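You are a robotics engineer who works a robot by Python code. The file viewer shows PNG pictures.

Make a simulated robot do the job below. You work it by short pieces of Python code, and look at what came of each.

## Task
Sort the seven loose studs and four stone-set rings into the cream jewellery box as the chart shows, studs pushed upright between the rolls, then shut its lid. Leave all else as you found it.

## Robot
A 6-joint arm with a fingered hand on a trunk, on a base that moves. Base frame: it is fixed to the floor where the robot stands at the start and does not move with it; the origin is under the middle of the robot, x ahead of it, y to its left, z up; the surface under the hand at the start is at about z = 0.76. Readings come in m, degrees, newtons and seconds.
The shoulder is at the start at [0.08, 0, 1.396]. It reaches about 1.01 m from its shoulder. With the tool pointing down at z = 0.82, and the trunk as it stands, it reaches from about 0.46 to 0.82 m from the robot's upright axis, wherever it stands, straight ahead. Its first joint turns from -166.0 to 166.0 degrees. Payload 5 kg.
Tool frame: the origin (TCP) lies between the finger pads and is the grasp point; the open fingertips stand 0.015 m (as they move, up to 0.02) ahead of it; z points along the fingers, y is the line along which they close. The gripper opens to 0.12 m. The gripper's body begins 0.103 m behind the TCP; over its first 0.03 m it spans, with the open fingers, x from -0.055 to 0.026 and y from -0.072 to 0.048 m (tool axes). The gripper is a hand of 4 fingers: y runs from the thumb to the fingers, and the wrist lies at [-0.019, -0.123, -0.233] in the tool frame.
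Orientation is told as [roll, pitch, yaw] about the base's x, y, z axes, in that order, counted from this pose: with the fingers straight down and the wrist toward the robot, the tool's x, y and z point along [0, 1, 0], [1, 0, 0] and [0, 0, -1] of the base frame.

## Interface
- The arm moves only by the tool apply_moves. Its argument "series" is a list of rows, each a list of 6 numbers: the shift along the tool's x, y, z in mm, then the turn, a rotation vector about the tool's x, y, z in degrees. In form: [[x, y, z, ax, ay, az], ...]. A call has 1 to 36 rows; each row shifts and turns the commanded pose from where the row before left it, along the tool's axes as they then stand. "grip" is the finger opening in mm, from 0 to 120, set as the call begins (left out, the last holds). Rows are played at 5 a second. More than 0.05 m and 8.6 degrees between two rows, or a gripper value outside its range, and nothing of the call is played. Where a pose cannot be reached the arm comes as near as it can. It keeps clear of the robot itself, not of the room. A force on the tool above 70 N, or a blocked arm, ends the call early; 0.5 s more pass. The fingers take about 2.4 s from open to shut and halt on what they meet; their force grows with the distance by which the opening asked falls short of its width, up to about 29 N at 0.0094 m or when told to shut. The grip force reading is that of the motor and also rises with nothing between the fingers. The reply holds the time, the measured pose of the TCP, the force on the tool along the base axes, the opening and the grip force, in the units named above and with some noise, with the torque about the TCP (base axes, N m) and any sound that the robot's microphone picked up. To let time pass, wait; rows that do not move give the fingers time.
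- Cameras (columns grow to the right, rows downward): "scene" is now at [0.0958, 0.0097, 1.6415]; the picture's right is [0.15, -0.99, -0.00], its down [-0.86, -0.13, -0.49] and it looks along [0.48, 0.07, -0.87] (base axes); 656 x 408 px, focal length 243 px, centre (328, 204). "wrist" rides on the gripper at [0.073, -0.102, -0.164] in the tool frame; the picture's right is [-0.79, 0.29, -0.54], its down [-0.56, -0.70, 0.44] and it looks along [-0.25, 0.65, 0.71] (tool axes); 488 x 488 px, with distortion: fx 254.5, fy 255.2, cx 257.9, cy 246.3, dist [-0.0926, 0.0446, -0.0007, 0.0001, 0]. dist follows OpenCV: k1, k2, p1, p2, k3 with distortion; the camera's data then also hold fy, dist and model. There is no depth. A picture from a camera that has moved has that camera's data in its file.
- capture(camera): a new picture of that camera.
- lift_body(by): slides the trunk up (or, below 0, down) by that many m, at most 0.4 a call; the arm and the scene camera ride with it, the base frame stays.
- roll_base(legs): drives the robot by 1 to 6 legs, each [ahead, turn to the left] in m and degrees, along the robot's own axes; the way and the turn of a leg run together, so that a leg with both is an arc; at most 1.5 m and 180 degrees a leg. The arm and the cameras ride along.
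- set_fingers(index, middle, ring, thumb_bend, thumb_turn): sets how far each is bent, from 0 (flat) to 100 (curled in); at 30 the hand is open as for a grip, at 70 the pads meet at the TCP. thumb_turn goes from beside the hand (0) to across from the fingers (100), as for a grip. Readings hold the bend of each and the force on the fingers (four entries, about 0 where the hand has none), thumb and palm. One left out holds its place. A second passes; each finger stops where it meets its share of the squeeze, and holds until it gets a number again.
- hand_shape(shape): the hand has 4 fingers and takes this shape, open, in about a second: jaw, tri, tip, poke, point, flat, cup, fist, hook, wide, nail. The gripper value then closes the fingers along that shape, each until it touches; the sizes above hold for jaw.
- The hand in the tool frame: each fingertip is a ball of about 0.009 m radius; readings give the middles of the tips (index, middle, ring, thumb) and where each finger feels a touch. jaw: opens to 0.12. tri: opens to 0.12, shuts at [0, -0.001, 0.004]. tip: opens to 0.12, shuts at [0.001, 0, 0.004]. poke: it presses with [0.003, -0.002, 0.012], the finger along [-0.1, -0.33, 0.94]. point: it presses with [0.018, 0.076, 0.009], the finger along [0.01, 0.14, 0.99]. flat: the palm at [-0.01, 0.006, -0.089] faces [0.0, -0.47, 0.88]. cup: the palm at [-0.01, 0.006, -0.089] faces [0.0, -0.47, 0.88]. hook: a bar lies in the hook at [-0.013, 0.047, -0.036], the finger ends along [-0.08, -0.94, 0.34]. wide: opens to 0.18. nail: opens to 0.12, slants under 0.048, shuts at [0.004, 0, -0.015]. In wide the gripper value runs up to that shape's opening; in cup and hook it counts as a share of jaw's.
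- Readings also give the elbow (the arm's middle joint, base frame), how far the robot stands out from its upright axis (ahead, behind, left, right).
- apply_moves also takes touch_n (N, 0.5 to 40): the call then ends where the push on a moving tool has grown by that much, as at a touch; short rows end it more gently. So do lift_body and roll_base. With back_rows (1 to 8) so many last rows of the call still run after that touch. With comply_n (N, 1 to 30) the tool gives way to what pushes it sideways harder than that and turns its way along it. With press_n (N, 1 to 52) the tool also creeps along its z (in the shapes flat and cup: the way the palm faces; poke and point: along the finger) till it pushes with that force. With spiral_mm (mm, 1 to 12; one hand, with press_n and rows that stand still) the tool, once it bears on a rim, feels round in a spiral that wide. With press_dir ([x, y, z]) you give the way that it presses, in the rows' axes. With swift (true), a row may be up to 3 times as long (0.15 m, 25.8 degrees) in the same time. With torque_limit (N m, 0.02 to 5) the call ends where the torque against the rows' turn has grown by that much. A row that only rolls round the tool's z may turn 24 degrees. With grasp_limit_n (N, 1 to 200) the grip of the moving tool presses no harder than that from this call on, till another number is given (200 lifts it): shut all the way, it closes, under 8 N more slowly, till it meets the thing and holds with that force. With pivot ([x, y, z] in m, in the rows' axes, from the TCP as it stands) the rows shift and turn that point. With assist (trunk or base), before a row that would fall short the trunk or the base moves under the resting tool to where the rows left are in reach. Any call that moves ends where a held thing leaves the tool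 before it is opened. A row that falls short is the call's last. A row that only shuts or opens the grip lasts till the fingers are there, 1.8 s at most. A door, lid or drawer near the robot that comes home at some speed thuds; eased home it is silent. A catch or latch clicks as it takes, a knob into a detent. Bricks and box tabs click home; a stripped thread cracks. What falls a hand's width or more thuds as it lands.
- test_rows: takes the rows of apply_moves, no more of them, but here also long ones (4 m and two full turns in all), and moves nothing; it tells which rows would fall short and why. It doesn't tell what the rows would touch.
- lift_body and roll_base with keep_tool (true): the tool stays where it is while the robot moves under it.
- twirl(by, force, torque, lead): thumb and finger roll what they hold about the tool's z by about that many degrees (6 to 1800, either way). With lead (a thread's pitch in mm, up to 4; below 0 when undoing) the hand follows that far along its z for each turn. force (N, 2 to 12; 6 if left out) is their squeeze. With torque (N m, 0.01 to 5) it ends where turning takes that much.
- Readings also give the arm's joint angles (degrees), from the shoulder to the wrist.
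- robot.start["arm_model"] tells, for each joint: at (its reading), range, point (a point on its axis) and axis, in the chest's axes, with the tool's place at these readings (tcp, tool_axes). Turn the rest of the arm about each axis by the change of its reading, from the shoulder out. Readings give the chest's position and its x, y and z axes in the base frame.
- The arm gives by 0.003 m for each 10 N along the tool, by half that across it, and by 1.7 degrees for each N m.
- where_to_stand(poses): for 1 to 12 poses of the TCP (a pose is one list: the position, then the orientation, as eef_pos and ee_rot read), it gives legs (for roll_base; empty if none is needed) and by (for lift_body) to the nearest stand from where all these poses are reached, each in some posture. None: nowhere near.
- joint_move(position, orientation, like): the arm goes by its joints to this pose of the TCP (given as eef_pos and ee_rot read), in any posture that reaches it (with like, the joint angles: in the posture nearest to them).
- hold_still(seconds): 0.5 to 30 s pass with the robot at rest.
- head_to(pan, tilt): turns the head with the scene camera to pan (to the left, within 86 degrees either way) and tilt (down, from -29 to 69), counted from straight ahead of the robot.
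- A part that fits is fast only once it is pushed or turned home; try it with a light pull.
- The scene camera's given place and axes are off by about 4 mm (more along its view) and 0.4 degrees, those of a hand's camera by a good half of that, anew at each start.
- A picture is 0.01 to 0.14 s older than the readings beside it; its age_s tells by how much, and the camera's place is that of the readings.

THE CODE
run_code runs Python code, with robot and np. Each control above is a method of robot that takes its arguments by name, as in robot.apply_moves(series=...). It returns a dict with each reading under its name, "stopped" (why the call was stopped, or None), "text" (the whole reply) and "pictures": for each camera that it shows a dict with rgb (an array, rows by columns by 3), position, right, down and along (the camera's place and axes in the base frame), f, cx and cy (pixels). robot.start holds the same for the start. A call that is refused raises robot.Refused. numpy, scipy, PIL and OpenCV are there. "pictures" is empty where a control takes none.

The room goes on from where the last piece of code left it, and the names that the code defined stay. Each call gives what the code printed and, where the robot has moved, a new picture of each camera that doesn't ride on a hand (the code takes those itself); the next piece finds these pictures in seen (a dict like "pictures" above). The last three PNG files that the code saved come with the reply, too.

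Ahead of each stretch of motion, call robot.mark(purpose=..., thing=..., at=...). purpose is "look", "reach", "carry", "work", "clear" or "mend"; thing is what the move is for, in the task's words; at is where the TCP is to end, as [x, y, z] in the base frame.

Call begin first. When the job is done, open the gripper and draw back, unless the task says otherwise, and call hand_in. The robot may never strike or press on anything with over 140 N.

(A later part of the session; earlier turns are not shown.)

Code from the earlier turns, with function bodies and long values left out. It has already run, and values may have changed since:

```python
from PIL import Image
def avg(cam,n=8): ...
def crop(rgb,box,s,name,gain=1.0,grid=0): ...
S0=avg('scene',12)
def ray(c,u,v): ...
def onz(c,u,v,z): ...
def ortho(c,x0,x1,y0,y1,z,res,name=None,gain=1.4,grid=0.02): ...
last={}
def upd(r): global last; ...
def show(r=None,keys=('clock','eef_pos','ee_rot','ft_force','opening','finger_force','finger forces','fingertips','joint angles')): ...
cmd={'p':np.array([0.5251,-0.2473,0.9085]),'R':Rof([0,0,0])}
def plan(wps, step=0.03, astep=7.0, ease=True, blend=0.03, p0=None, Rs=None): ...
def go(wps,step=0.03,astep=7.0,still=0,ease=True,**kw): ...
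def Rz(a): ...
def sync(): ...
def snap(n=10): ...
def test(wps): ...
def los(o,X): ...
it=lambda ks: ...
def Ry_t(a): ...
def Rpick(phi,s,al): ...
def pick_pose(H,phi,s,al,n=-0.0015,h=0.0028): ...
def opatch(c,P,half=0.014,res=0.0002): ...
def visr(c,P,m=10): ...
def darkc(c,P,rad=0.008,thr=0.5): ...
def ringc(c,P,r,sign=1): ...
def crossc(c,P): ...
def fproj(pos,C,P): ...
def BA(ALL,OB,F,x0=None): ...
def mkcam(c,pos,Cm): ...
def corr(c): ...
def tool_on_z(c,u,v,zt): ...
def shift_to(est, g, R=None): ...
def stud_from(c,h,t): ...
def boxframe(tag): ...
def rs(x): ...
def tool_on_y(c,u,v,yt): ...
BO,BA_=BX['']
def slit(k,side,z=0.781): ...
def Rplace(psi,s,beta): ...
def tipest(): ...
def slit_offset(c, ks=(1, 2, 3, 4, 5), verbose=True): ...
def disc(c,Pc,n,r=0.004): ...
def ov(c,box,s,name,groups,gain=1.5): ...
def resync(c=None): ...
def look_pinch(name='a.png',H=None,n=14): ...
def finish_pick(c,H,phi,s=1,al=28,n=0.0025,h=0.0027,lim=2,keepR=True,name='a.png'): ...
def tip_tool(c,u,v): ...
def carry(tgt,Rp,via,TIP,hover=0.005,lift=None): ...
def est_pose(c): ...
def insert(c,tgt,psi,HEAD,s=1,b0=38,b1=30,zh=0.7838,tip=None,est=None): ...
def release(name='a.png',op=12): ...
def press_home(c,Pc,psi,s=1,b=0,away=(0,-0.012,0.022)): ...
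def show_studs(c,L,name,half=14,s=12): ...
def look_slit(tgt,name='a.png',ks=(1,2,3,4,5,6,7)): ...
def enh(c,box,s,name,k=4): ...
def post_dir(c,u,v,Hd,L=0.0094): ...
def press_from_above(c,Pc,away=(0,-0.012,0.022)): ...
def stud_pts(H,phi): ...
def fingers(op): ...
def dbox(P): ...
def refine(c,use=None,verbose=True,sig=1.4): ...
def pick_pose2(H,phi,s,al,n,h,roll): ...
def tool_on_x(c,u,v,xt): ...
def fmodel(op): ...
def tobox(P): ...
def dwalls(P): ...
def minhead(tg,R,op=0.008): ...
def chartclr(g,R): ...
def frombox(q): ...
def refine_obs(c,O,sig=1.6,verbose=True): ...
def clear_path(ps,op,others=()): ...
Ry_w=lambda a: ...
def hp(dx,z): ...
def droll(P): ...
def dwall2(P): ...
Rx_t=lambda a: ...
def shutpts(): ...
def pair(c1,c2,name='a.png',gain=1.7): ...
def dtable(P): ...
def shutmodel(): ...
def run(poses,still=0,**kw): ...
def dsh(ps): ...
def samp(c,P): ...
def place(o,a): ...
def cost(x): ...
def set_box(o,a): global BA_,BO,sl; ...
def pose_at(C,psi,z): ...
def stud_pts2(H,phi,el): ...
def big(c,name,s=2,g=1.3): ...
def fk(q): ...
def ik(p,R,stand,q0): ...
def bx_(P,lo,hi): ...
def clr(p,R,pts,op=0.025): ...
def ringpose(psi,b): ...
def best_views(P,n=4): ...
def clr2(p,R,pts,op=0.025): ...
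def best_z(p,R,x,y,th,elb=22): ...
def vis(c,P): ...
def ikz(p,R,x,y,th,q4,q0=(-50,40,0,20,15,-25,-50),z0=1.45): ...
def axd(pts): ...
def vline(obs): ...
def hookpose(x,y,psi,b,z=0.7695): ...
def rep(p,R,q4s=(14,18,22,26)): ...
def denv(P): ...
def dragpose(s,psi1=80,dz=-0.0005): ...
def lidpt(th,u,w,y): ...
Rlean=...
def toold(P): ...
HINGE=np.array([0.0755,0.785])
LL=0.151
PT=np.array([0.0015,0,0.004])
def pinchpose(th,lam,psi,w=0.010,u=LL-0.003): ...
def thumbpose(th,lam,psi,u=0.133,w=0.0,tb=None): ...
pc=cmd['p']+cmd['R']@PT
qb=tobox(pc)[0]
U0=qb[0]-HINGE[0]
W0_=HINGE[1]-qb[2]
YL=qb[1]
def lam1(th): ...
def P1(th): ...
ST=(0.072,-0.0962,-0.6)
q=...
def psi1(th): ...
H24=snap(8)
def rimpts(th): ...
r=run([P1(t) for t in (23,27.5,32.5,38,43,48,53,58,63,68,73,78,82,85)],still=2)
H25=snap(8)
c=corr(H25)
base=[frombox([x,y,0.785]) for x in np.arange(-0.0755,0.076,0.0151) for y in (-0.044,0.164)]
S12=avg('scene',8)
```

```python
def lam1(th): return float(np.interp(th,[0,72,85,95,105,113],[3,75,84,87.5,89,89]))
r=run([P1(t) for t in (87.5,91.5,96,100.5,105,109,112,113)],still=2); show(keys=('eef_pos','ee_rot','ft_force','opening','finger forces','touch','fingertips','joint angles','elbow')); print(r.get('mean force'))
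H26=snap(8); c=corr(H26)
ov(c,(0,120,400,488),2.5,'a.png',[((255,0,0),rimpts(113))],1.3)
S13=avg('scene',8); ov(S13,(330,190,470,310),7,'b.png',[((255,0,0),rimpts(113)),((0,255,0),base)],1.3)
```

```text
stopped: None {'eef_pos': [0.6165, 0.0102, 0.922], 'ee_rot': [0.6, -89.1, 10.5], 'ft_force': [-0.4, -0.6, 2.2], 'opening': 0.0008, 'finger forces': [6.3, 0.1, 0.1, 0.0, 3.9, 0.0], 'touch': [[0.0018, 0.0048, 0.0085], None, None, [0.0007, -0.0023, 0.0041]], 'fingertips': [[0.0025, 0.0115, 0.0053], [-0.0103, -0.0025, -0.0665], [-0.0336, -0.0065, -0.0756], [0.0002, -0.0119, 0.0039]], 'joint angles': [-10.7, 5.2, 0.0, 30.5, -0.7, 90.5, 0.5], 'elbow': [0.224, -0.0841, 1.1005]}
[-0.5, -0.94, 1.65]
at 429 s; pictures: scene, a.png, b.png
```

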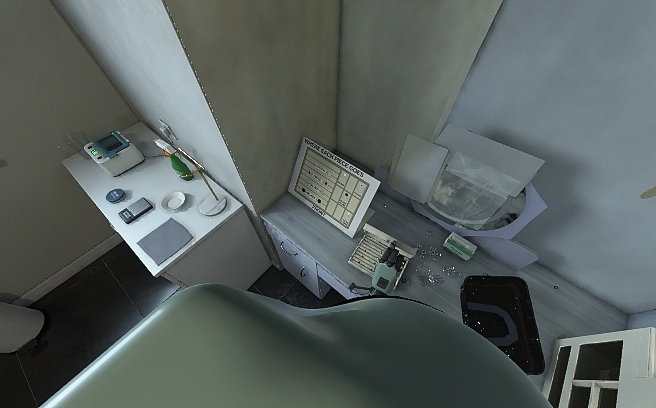

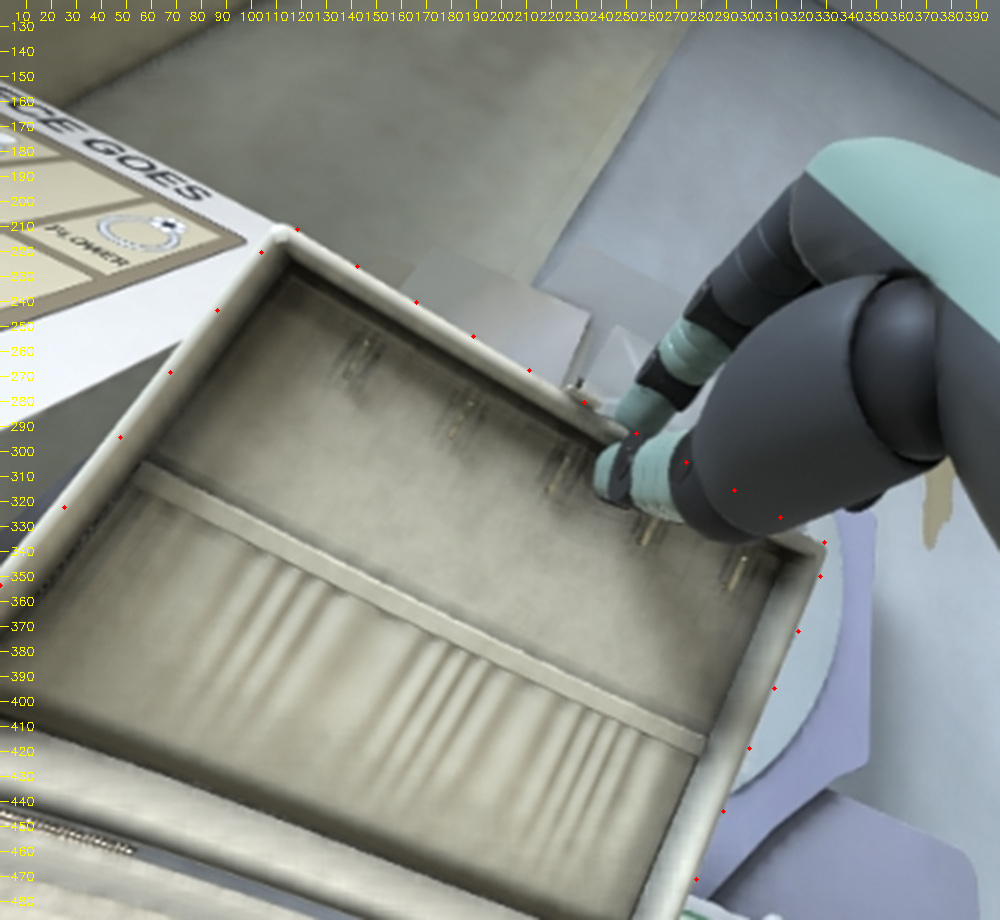

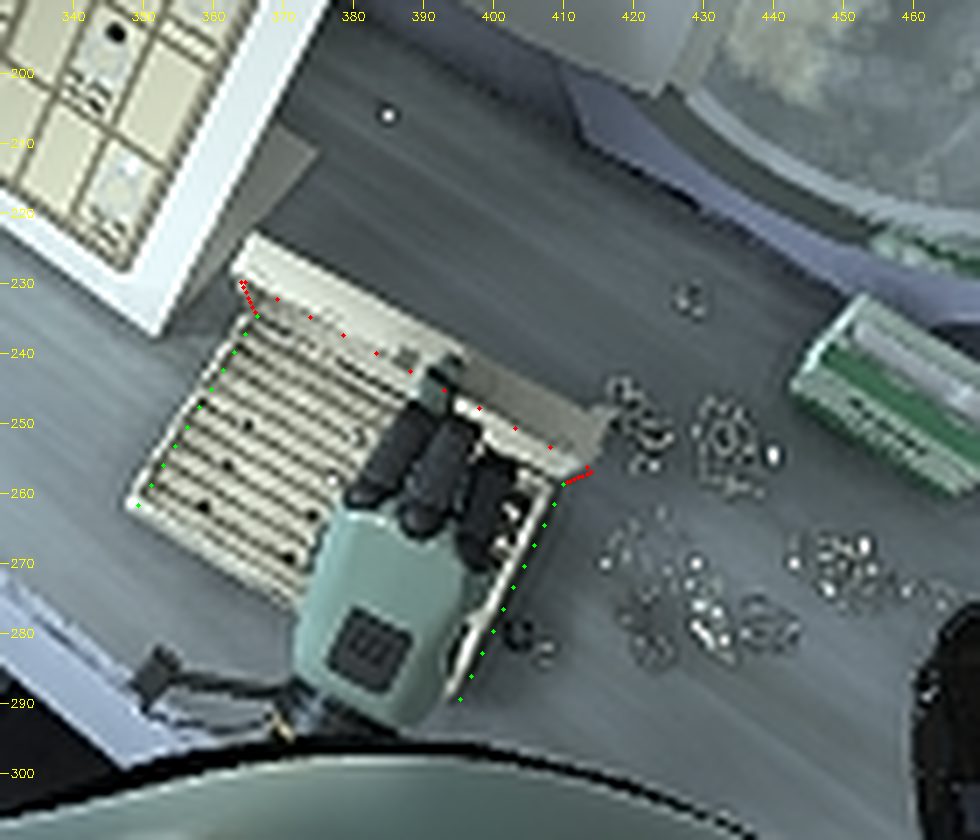

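```python
rows=[]
for i in range(1,10):
    o=min(0.055,max(0,(i-1)*0.007)); s=i/9; th=113+12*s**1.5; lam=89-5*s; psi=11+1.5*s
    rows.append(thumbpose(th,lam,psi,u=0.135-0.003*s,w=-0.002,tb=np.array([0,-0.0115-o/2,0.0035])))
print(cmd['p'],[p.round(4) for p,R in rows][::2]); print(test(rows))
r=run(rows,still=2,grip=55); show(keys=('eef_pos','ee_rot','ft_force','opening','finger forces','touch','fingertips','joint angles','elbow')); print(r.get('mean force'),[l for l in r['text'].split('\n') if 'ound' in l or 'heard' in l])
H27=snap(8); c=corr(H27)
ov(c,(0,120,400,488),2.5,'a.png',[((255,0,0),rimpts(125)),((0,255,0),rimpts(113))],1.3)
S14=avg('scene',8); ov(S14,(330,190,470,310),7,'b.png',[((255,0,0),rimpts(125)),((0,255,0),base)],1.3)
```

```text
[0.6169 0.0092 0.9214] [array([0.6167, 0.0107, 0.9193]), array([0.6136, 0.0104, 0.9239]), array([0.6092, 0.01  , 0.9275]), array([0.6041, 0.0095, 0.9301]), array([0.5986, 0.009 , 0.9311])]
every row is in reach
fingertips at the last pose, as now bent (base frame): [[0.605, 0.012, 0.941], [0.536, -0.016, 0.935], [0.532, -0.04, 0.933], [0.602, 0.01, 0.919]]
stopped: None {'eef_pos': [0.5995, 0.008, 0.9307], 'ee_rot': [0.3, -84.2, 12.1], 'ft_force': [0.7, -0.4, -2.1], 'opening': 0.0557, 'finger forces': [0.0, 0.0, 0.0, 0.0, 1.2, 0.0], 'touch': [None, None, None, [0.0001, -0.0334, -0.01]], 'fingertips': [[0.0, 0.0365, 0.005], [-0.0115, -0.0043, -0.0557], [-0.0328, -0.0078, -0.065], [0.0005, -0.0397, 0.0032]], 'joint angles': [-9.8, -6.1, 0.0, 52.6, -2.7, 74.7, 2.4], 'elbow': [0.1443, -0.096, 1.0916]}
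[0.32, 0.08, -1.36] []
at 431 s; pictures: scene, a.png, b.png
```

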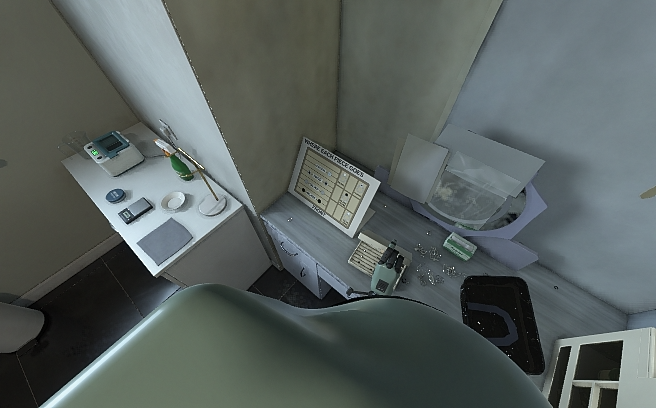

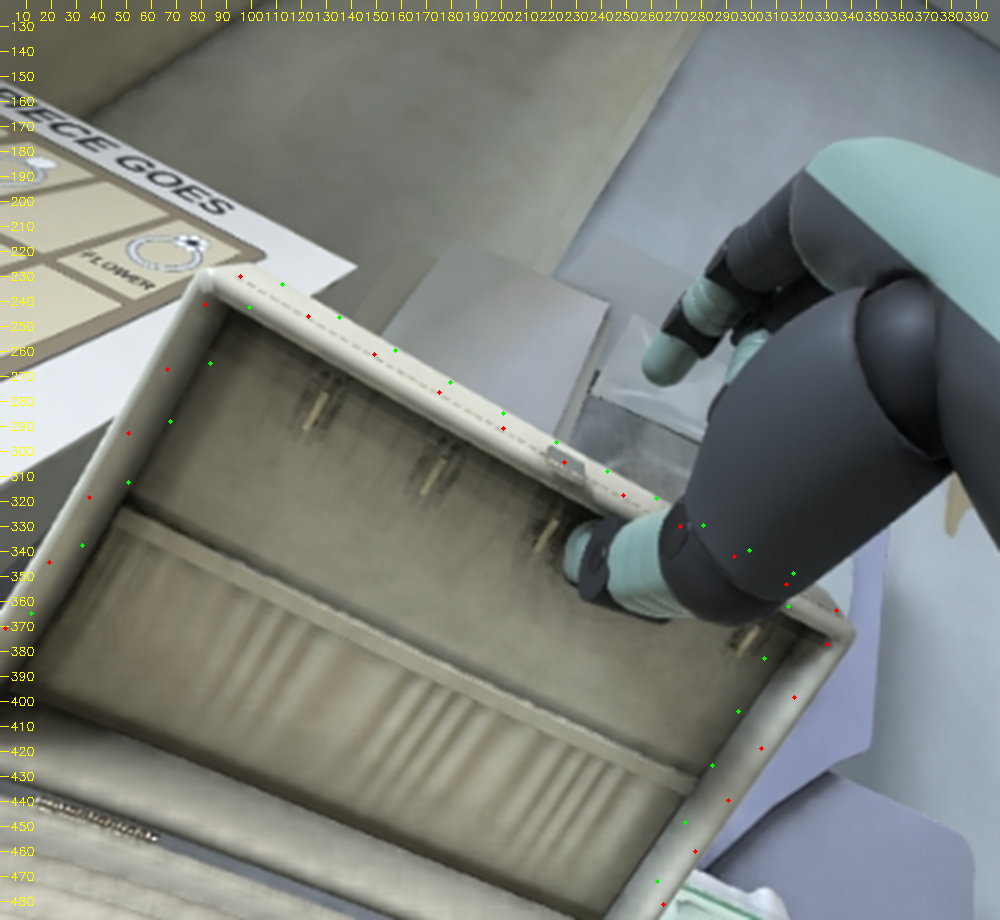

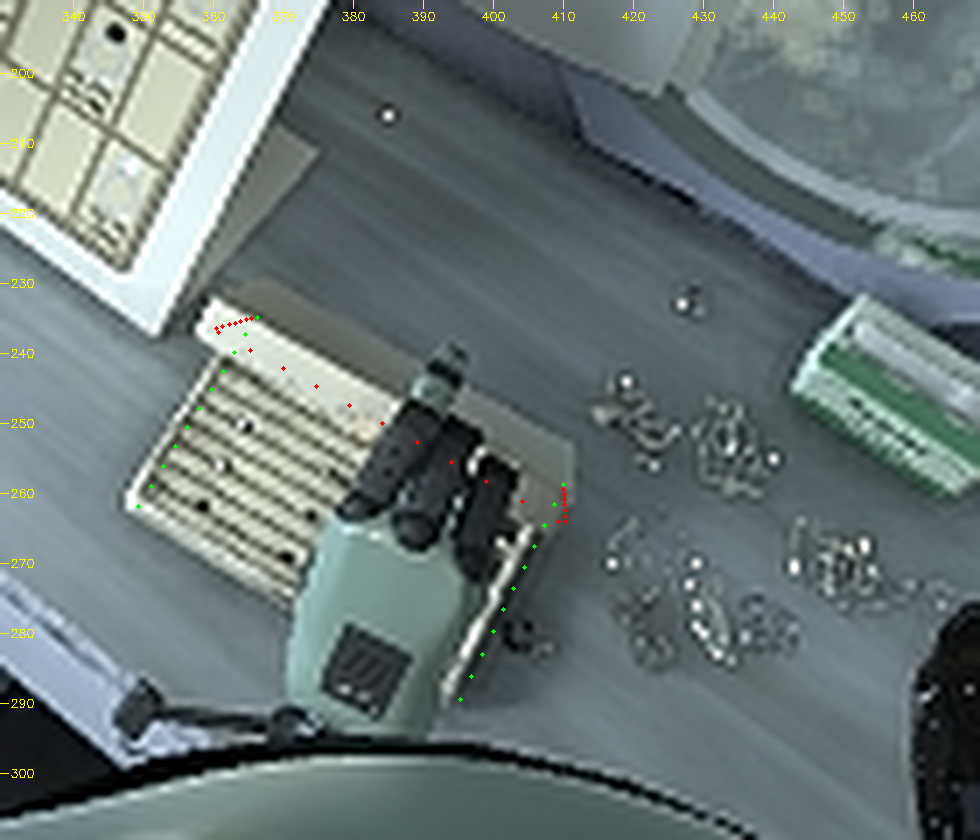

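```python
TB=np.array([0.0005,-0.0397,0.0032])
qb=tobox(cmd['p']+cmd['R']@TB)[0]; th0=np.degrees(np.arctan2(qb[2]-HINGE[1],qb[0]-HINGE[0])); u0=np.hypot(qb[2]-HINGE[1],qb[0]-HINGE[0]); print(qb,th0,u0)
rows=[]; ss=np.cumsum([0.4,0.75,1,1,1,1,1,1,1,1,1,0.8,0.6,0.35]); ss/=ss[-1]
for s in ss:
    rows.append(thumbpose(th0+(171.5-th0)*s,84-19*s,12.5+6.5*s,u=u0+(0.137-u0)*s,w=0))
def ballpose(x,z,lam=65,psi=19):
    R=Rlean(psi,lam); return frombox([x,YL,z])-R@TB,R
print(test(rows+[ballpose(-0.078,0.799),ballpose(-0.095,0.790)]))
r=run(rows,still=1); show(keys=('eef_pos','ee_rot','ft_force','opening','finger forces','touch','fingertips','joint angles','elbow'))
H28=snap(8); c=corr(H28); print(tobox(H28['tp']+H28['tR']@TB))
front=[frombox([-0.0755,y,z]) for y in np.arange(-0.04,0.17,0.02) for z in (0.785,0.76)]
ov(c,(0,120,400,488),2.5,'a.png',[((255,0,0),rimpts(168)),((0,255,0),front)],1.3)
```

```text
[-0.0023  0.0397  0.8913] 126.18624813836394 0.13172573539075197
every row is in reach
fingertips at the last pose, as now bent (base frame): [[0.538, 0.009, 0.858], [0.473, -0.025, 0.847], [0.47, -0.049, 0.847], [0.506, -0.002, 0.79]]
stopped: None {'eef_pos': [0.5539, 0.0057, 0.8414], 'ee_rot': [0.1, -65.1, 18.6], 'ft_force': [0.3, -0.4, -0.5], 'opening': 0.0563, 'finger forces': [0.1, 0.0, 0.0, 0.1, 0.5, 0.1], 'touch': [None, None, None, [-0.0004, -0.0325, -0.0105]], 'fingertips': [[0.0, 0.0365, 0.005], [-0.0115, -0.0043, -0.0557], [-0.0328, -0.0078, -0.065], [0.0007, -0.0385, 0.0036]], 'joint angles': [-0.8, -12.8, 0.0, 57.4, -21.0, 60.0, 15.0], 'elbow': [0.1002, -0.0962, 1.0967]}
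[[-0.0586  0.0383  0.8055]]
at 435 s; pictures: scene, a.png
```

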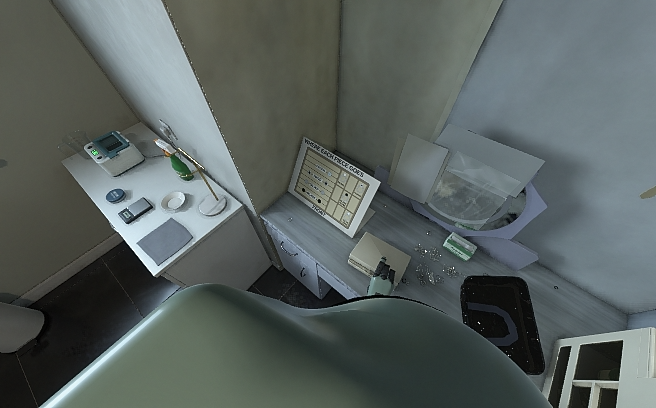

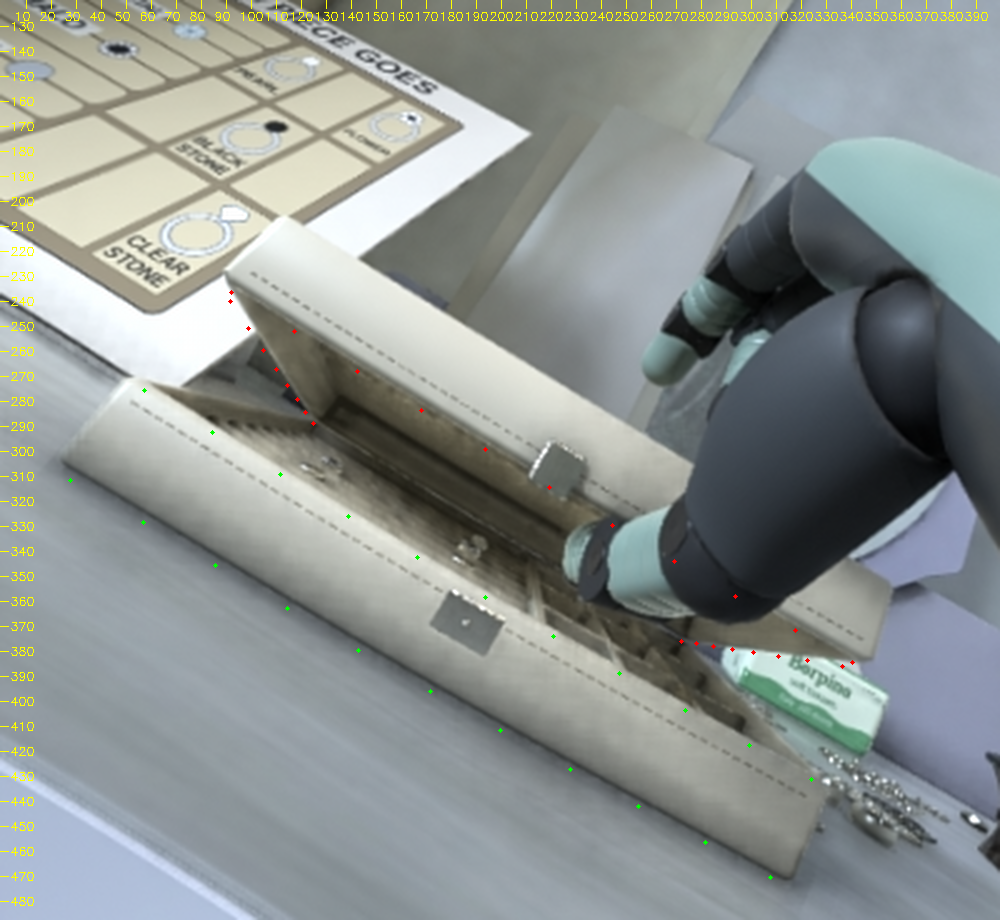

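```python
c=corr(H28)
B_=[tobox(onz(c,u,v,0.76))[0] for u,v in [(25.5,305.5),(120,361),(200,407),(314,471)]]; print(np.round(B_,4))
xf=np.mean([b[0] for b in B_])
def onfront(c,u,v,x):
    d=ray(c,u,v)@Rz(BA_); o=tobox(np.array(c['position']))[0]; return o+d*(x-o[0])/d[0]
for x in (xf,-0.0745): print(x,[onfront(c,u,v,x).round(4) for u,v in [(55,271),(141,322),(260,391),(328,432),(92,229),(160,272),(345,383),(117,207)]])
crop(H28['rgb'],(90,260,300,420),5,'a.png',1.7,10)
```

```text
[[-0.0687  0.1667  0.76  ]
 [-0.0678  0.0989  0.76  ]
 [-0.0678  0.0398  0.76  ]
 [-0.0708 -0.0473  0.76  ]]
-0.06878742728748405 [array([-0.0688,  0.1663,  0.7856]), array([-0.0688,  0.1013,  0.7865]), array([-0.0688,  0.0096,  0.7865]), array([-0.0688, -0.0474,  0.7845]), array([-0.0688,  0.1649,  0.8205]), array([-0.0688,  0.1095,  0.8201]), array([-0.0688, -0.045 ,  0.8189]), array([-0.0688,  0.161 ,  0.8425])]
-0.0745 [array([-0.0745,  0.1633,  0.7865]), array([-0.0745,  0.1003,  0.7875]), array([-0.0745,  0.0115,  0.7875]), array([-0.0745, -0.0437,  0.7855]), array([-0.0745,  0.162 ,  0.8204]), array([-0.0745,  0.1083,  0.82  ]), array([-0.0745, -0.0414,  0.8188]), array([-0.0745,  0.1582,  0.8416])]
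at 435 s; pictures: a.png
```

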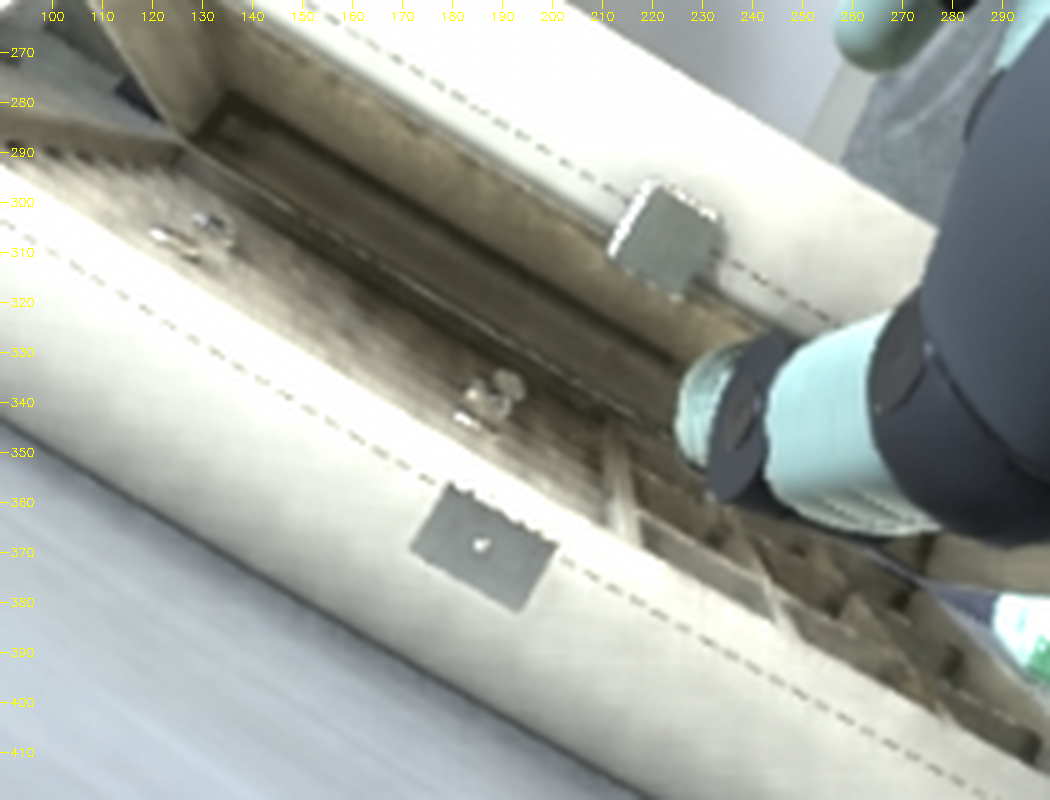

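```python
off=np.array([-0.0586,0.8055])-tobox(cmd['p']+cmd['R']@TB)[0][[0,2]]; print(off)
path=[(-0.0615,0.8035),(-0.0655,0.8015),(-0.070,0.8002),(-0.074,0.7997)]+[(-0.074-0.0135*np.sin(a),0.786+0.0137*np.cos(a)) for a in np.radians([14,27,39,50,60,69,78,87])]+[(-0.090,0.786),(-0.094,0.786)]
rows=[ballpose(x-off[0]*0.5,z-off[1]*0.5) for x,z in path]; print(test(rows))
r=run(rows,still=2,touch_n=3); show(keys=('eef_pos','ee_rot','ft_force','opening','finger forces','touch','joint angles')); print(r['text'][-400:])
H29=snap(10); c=corr(H29); print(tobox(H29['tp']+H29['tR']@TB))
crop(H29['rgb'],(0,120,400,488),2.5,'a.png',1.2,20)
```

```text
[0.0014 0.0003]
every row is in reach
fingertips at the last pose, as now bent (base frame): [[0.539, 0.009, 0.854], [0.473, -0.025, 0.843], [0.47, -0.049, 0.843], [0.508, -0.001, 0.787]]
  >> heard: click
stopped: None {'eef_pos': [0.5192, 0.0022, 0.8226], 'ee_rot': [0.0, -65.2, 19.2], 'ft_force': [1.0, 0.5, 0.2], 'opening': 0.0551, 'finger forces': [0.0, 0.1, 0.0, 0.0, 0.0, 0.0], 'touch': None, 'joint angles': [1.7, -13.6, 0.0, 52.3, -23.0, 66.1, 14.5]}
.5]
elbow: [0.0947, -0.0959, 1.1016]
joints allow a turn about the tool's z of: [110.0, -100.0]
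trunk travel left (down, up): [-0.782, 0.058]
robot x, y, heading: [0.0729, -0.0993, -0.9]
stands out: [0.478, 0.296, 0.338, 0.338]
chest position: [0.0718, -0.0962, 1.5031]
chest axes: [[0.9999, -0.01, 0.0], [0.01, 0.9999, 0.0], [0.0, 0.0, 1.0]]
head pan, tilt: [40.0, 55.1]
heard: click
stops so far: 1
[[-0.095   0.0397  0.7841]]
at 438 s; pictures: scene, a.png
```

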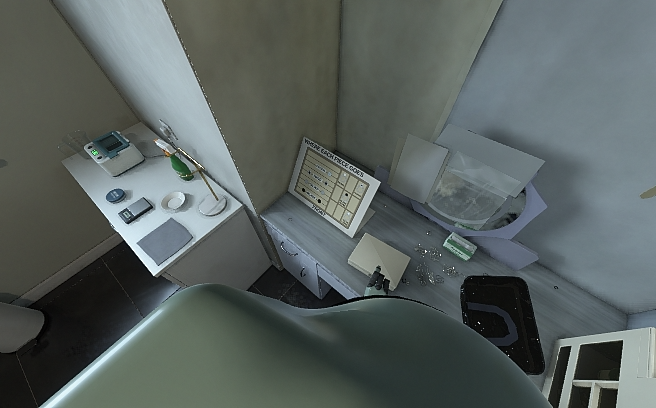

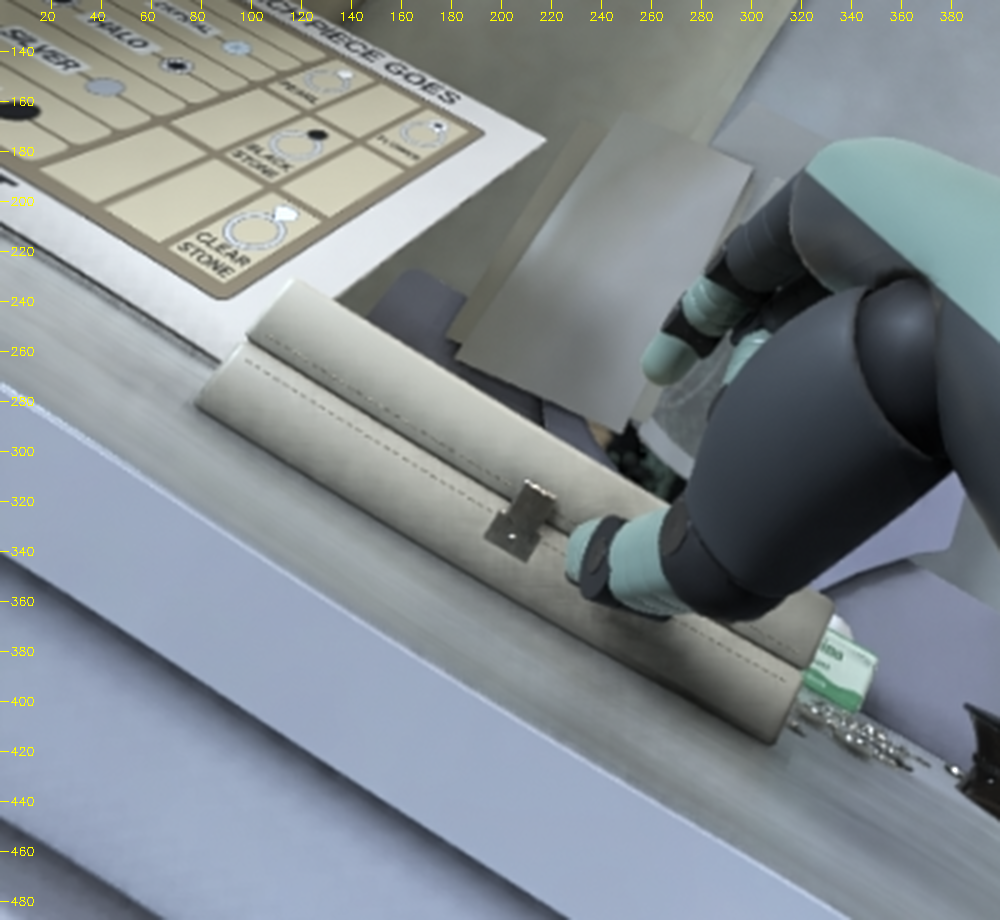

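```python
crop(H29['rgb'],(70,220,240,350),6,'a.png',1.3,10); crop(H29['rgb'],(250,340,350,430),8,'b.png',1.5,10)
c=corr(H29); print([onfront(c,u,v,-0.0745).round(4) for u,v in [(99,255),(116,232),(79,280),(321,387),(333,362),(310,416)]])
```

```text
[array([-0.0745,  0.1654,  0.7854]), array([-0.0745,  0.166 ,  0.8076]), array([-0.0745,  0.1658,  0.7619]), array([-0.0745, -0.044 ,  0.7858]), array([-0.0745, -0.0447,  0.8083]), array([-0.0745, -0.0456,  0.762 ])]
at 438 s; pictures: a.png, b.png
```

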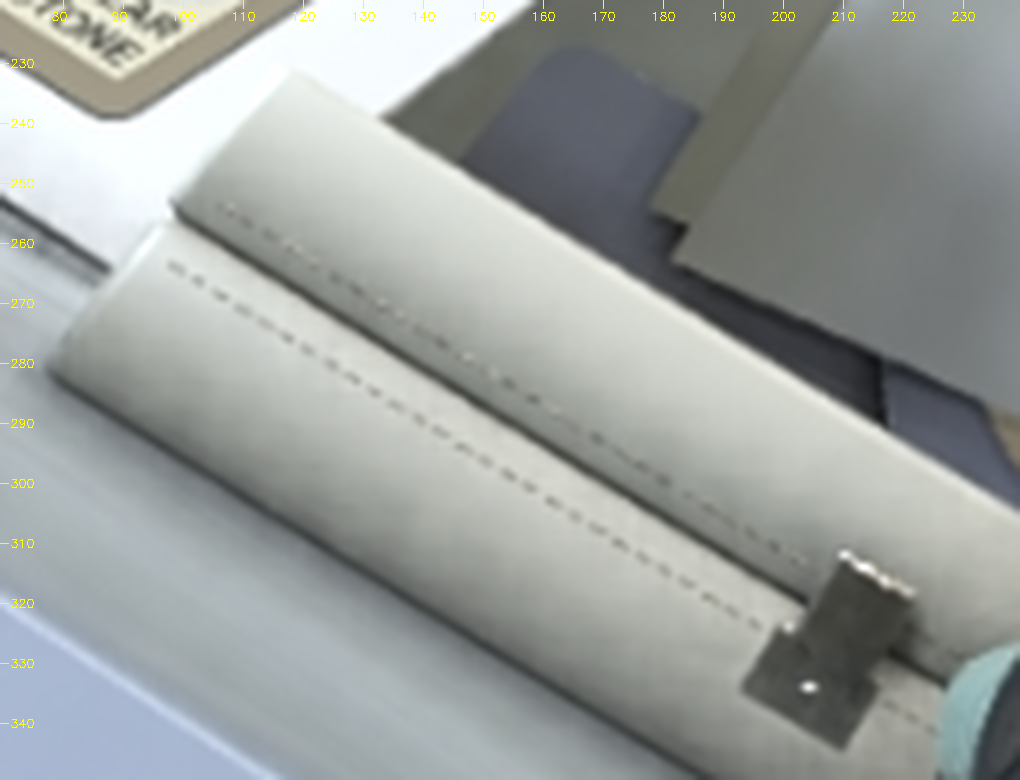

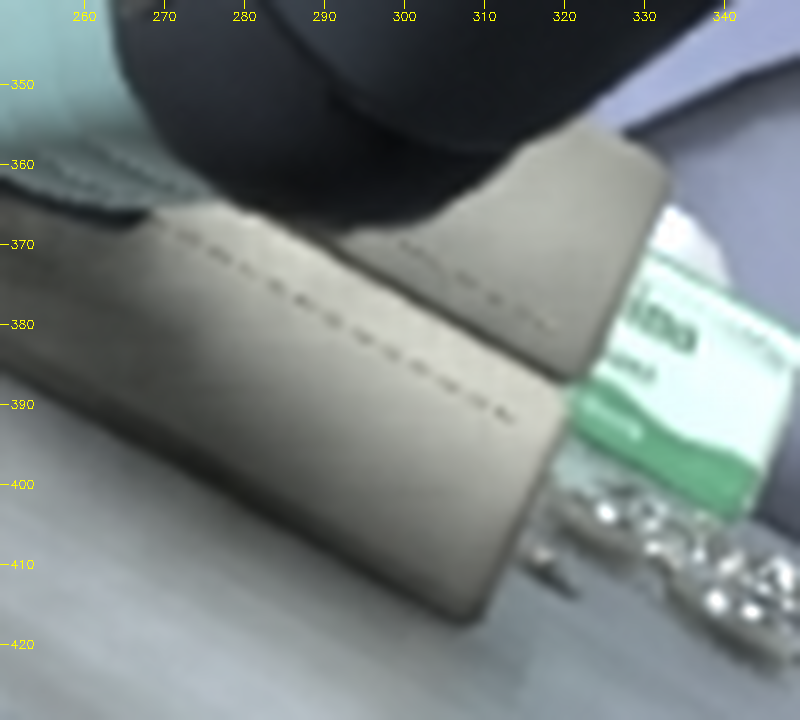

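```python
wps=[(cmd['p']+[-0.004,-0.008,0.035],Rlean(27,64)),([0.525,-0.04,0.93],Rlean(45,55)),([0.54,-0.08,1.00],Rlean(55,42))]
t=test(plan(wps,0.03)); print(t)
if t.startswith('every row'):
    robot.mark(purpose='clear',thing='jewellery box',at=[0.54,-0.08,1.0])
    r=go(wps,step=0.025,astep=6,grip=100,still=1); show(keys=('eef_pos','ee_rot','ft_force','opening','finger forces','joint angles'))
    S15=avg('scene',10); H30=snap(10)
    a=ortho(S0,0.42,1.05,-0.65,0.62,0.76,0.001,None,1.3,0.1); b=ortho(S15,0.42,1.05,-0.65,0.62,0.76,0.001,None,1.3,0.1)
    Image.fromarray(np.vstack([a,b])).save('a.png'); big(H30,'b.png',2,1.3)
```

```text
would fall short: row 2, 3, 4, 5, 6, 7, 8, 9 (row 2: the arm would meet the robot's body; short by 0.012 m and 3.0 degrees; another posture of the arm reaches the last pose; with assist the robot looks for a place from which the rows are in reach)
fingertips at the last pose, as now bent (base frame): [[0.558, -0.055, 1.021], [0.526, -0.119, 1.038], [0.539, -0.14, 1.043], [0.526, -0.101, 0.971]]
at 438 s; pictures: scene
```

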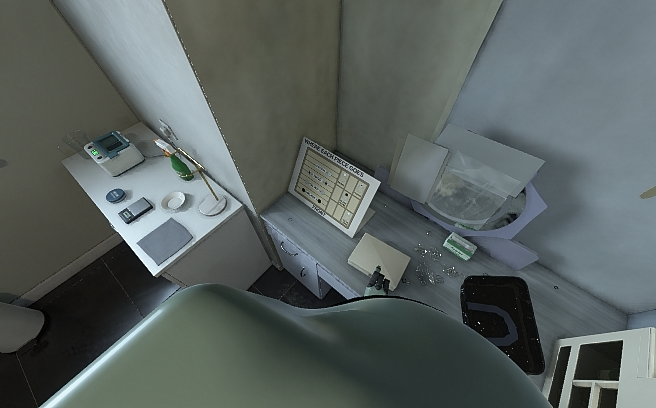

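```python
robot.mark(purpose='clear',thing='jewellery box',at=[0.56,-0.17,1.04])
r=upd(robot.lift_body(by=0.052)); sync(); show(keys=('eef_pos','ft_force','finger forces','joint angles'))
for wps in ([(cmd['p']+[0.02,-0.03,0.04],Rlean(25,61)),([0.565,-0.10,0.98],Rlean(27,52)),([0.56,-0.17,1.04],Rlean(25,40))],
            [(cmd['p']+[0.03,-0.03,0.04],Rlean(25,61)),([0.60,-0.10,0.98],Rlean(27,52)),([0.60,-0.17,1.04],Rlean(25,40))]):
    t=test(plan(wps,0.03)); print(t[:200])
    if t.startswith('every row'): break
if t.startswith('every row'):
    robot.mark(purpose='clear',thing='jewellery box',at=[float(v) for v in wps[-1][0]])
    r=go(wps,step=0.025,astep=6,grip=100,still=1); show(keys=('eef_pos','ee_rot','ft_force','opening','finger forces','joint angles'))
    S15=avg('scene',10); H30=snap(10)
    a=ortho(S0,0.42,1.05,-0.65,0.62,0.76,0.001,None,1.3,0.1); b=ortho(S15,0.42,1.05,-0.65,0.62,0.76,0.001,None,1.3,0.1)
    Image.fromarray(np.vstack([a,b])).save('a.png'); big(H30,'b.png',2,1.3)
```

```text
stopped: None {'eef_pos': [0.5191, 0.0025, 0.8744], 'ft_force': [0.1, 0.7, -0.1], 'finger forces': [0.0, 0.0, 0.0, 0.0, 0.1, 0.1], 'joint angles': [1.8, -13.6, 0.0, 52.5, -23.2, 66.0, 14.7]}
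would fall short: row 3, 4, 5, 6, 7, 8, 9, 10 (row 3: the arm would meet the robot's body; short by 0.029 m and 3.0 degrees; another posture of the arm reaches the last pose; with assist the robot loo
every row is in reach
fingertips at the last pose, as now bent (base frame): [[0.629, -0.158, 1.062], [0.57, -0.198, 1.082], [0.57, -0.221, 1.088], [0.576, -0.182, 1.015]]
stopped: None {'eef_pos': [0.5998, -0.172, 1.0416], 'ee_rot': [0.1, -39.8, 24.9], 'ft_force': [-0.5, 0.7, 0.2], 'opening': 0.1017, 'finger forces': [0.1, 0.0, 0.1, 0.0, 0.0, 0.0], 'joint angles': [39.0, -10.6, 0.0, 106.3, -107.1, 66.7, 102.3]}
at 442 s; pictures: scene, a.png, b.png
```

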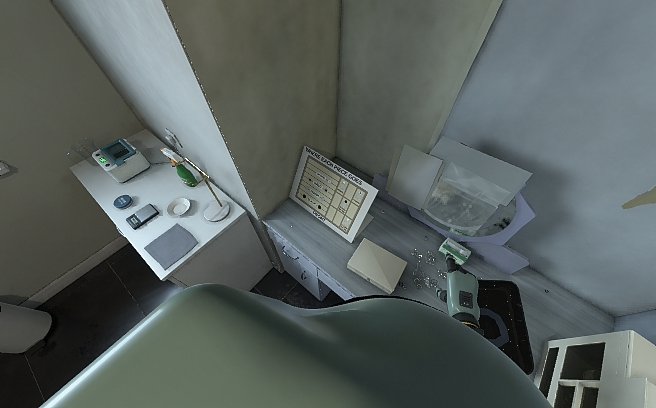

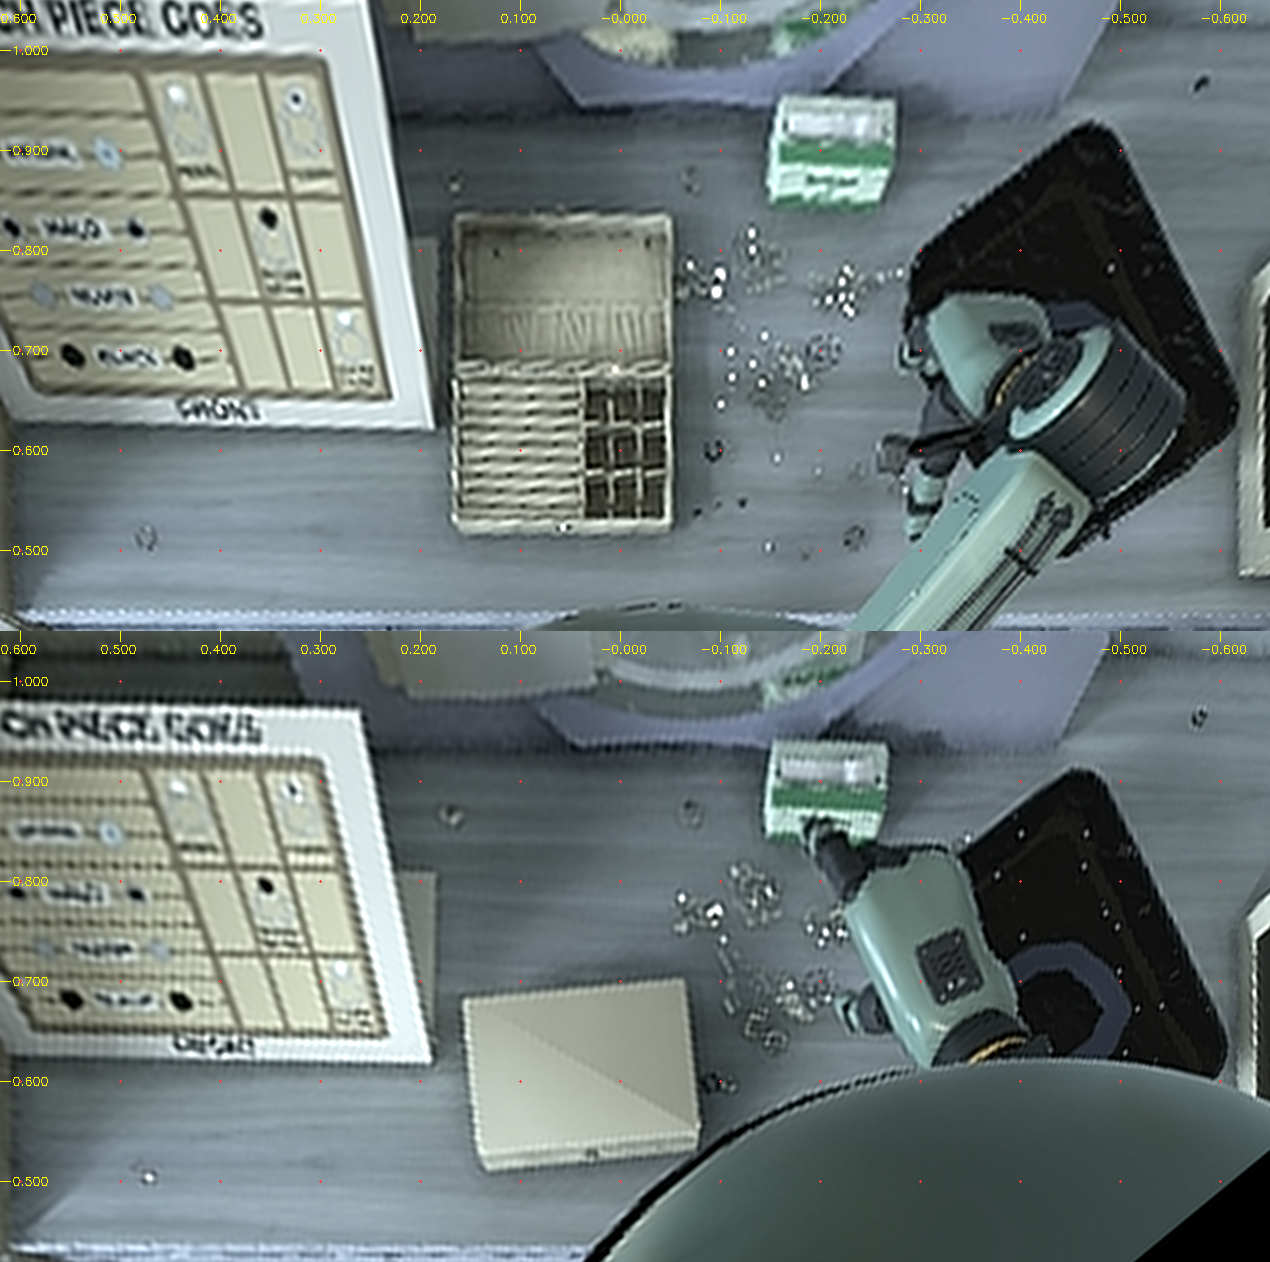

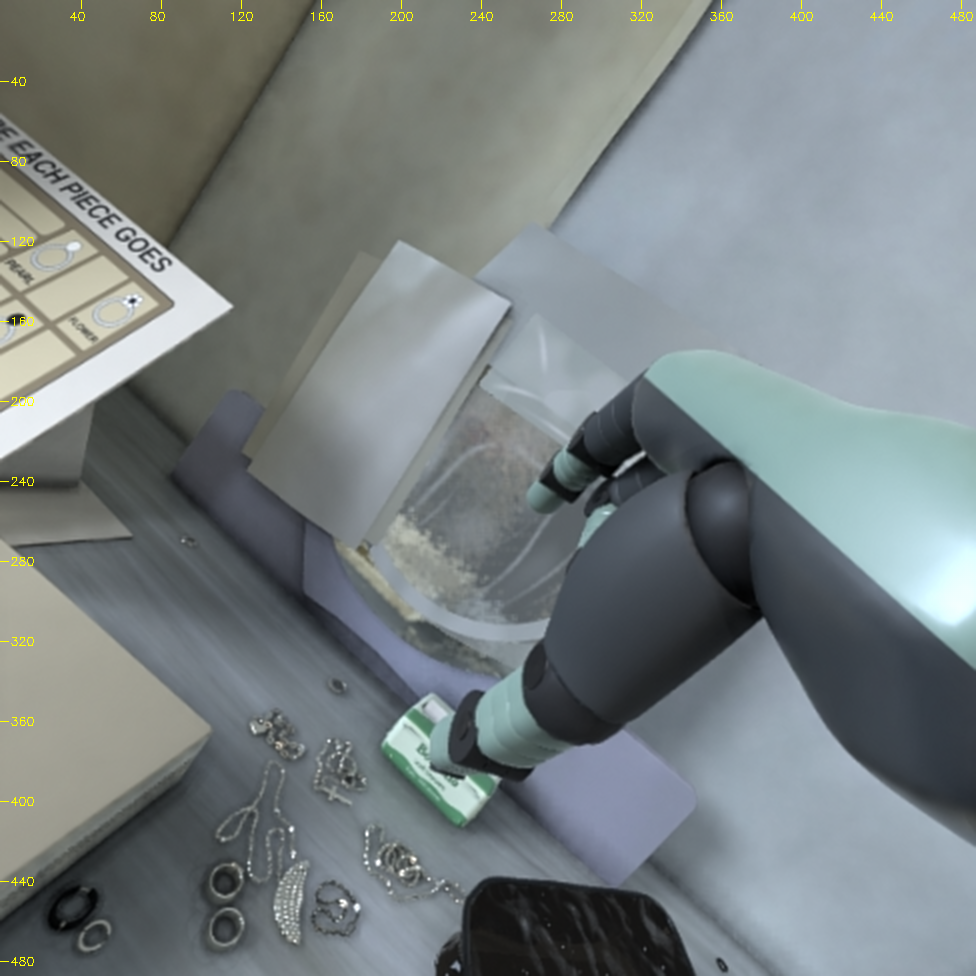

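Request:
hand_in()

```text
Handed in.
```

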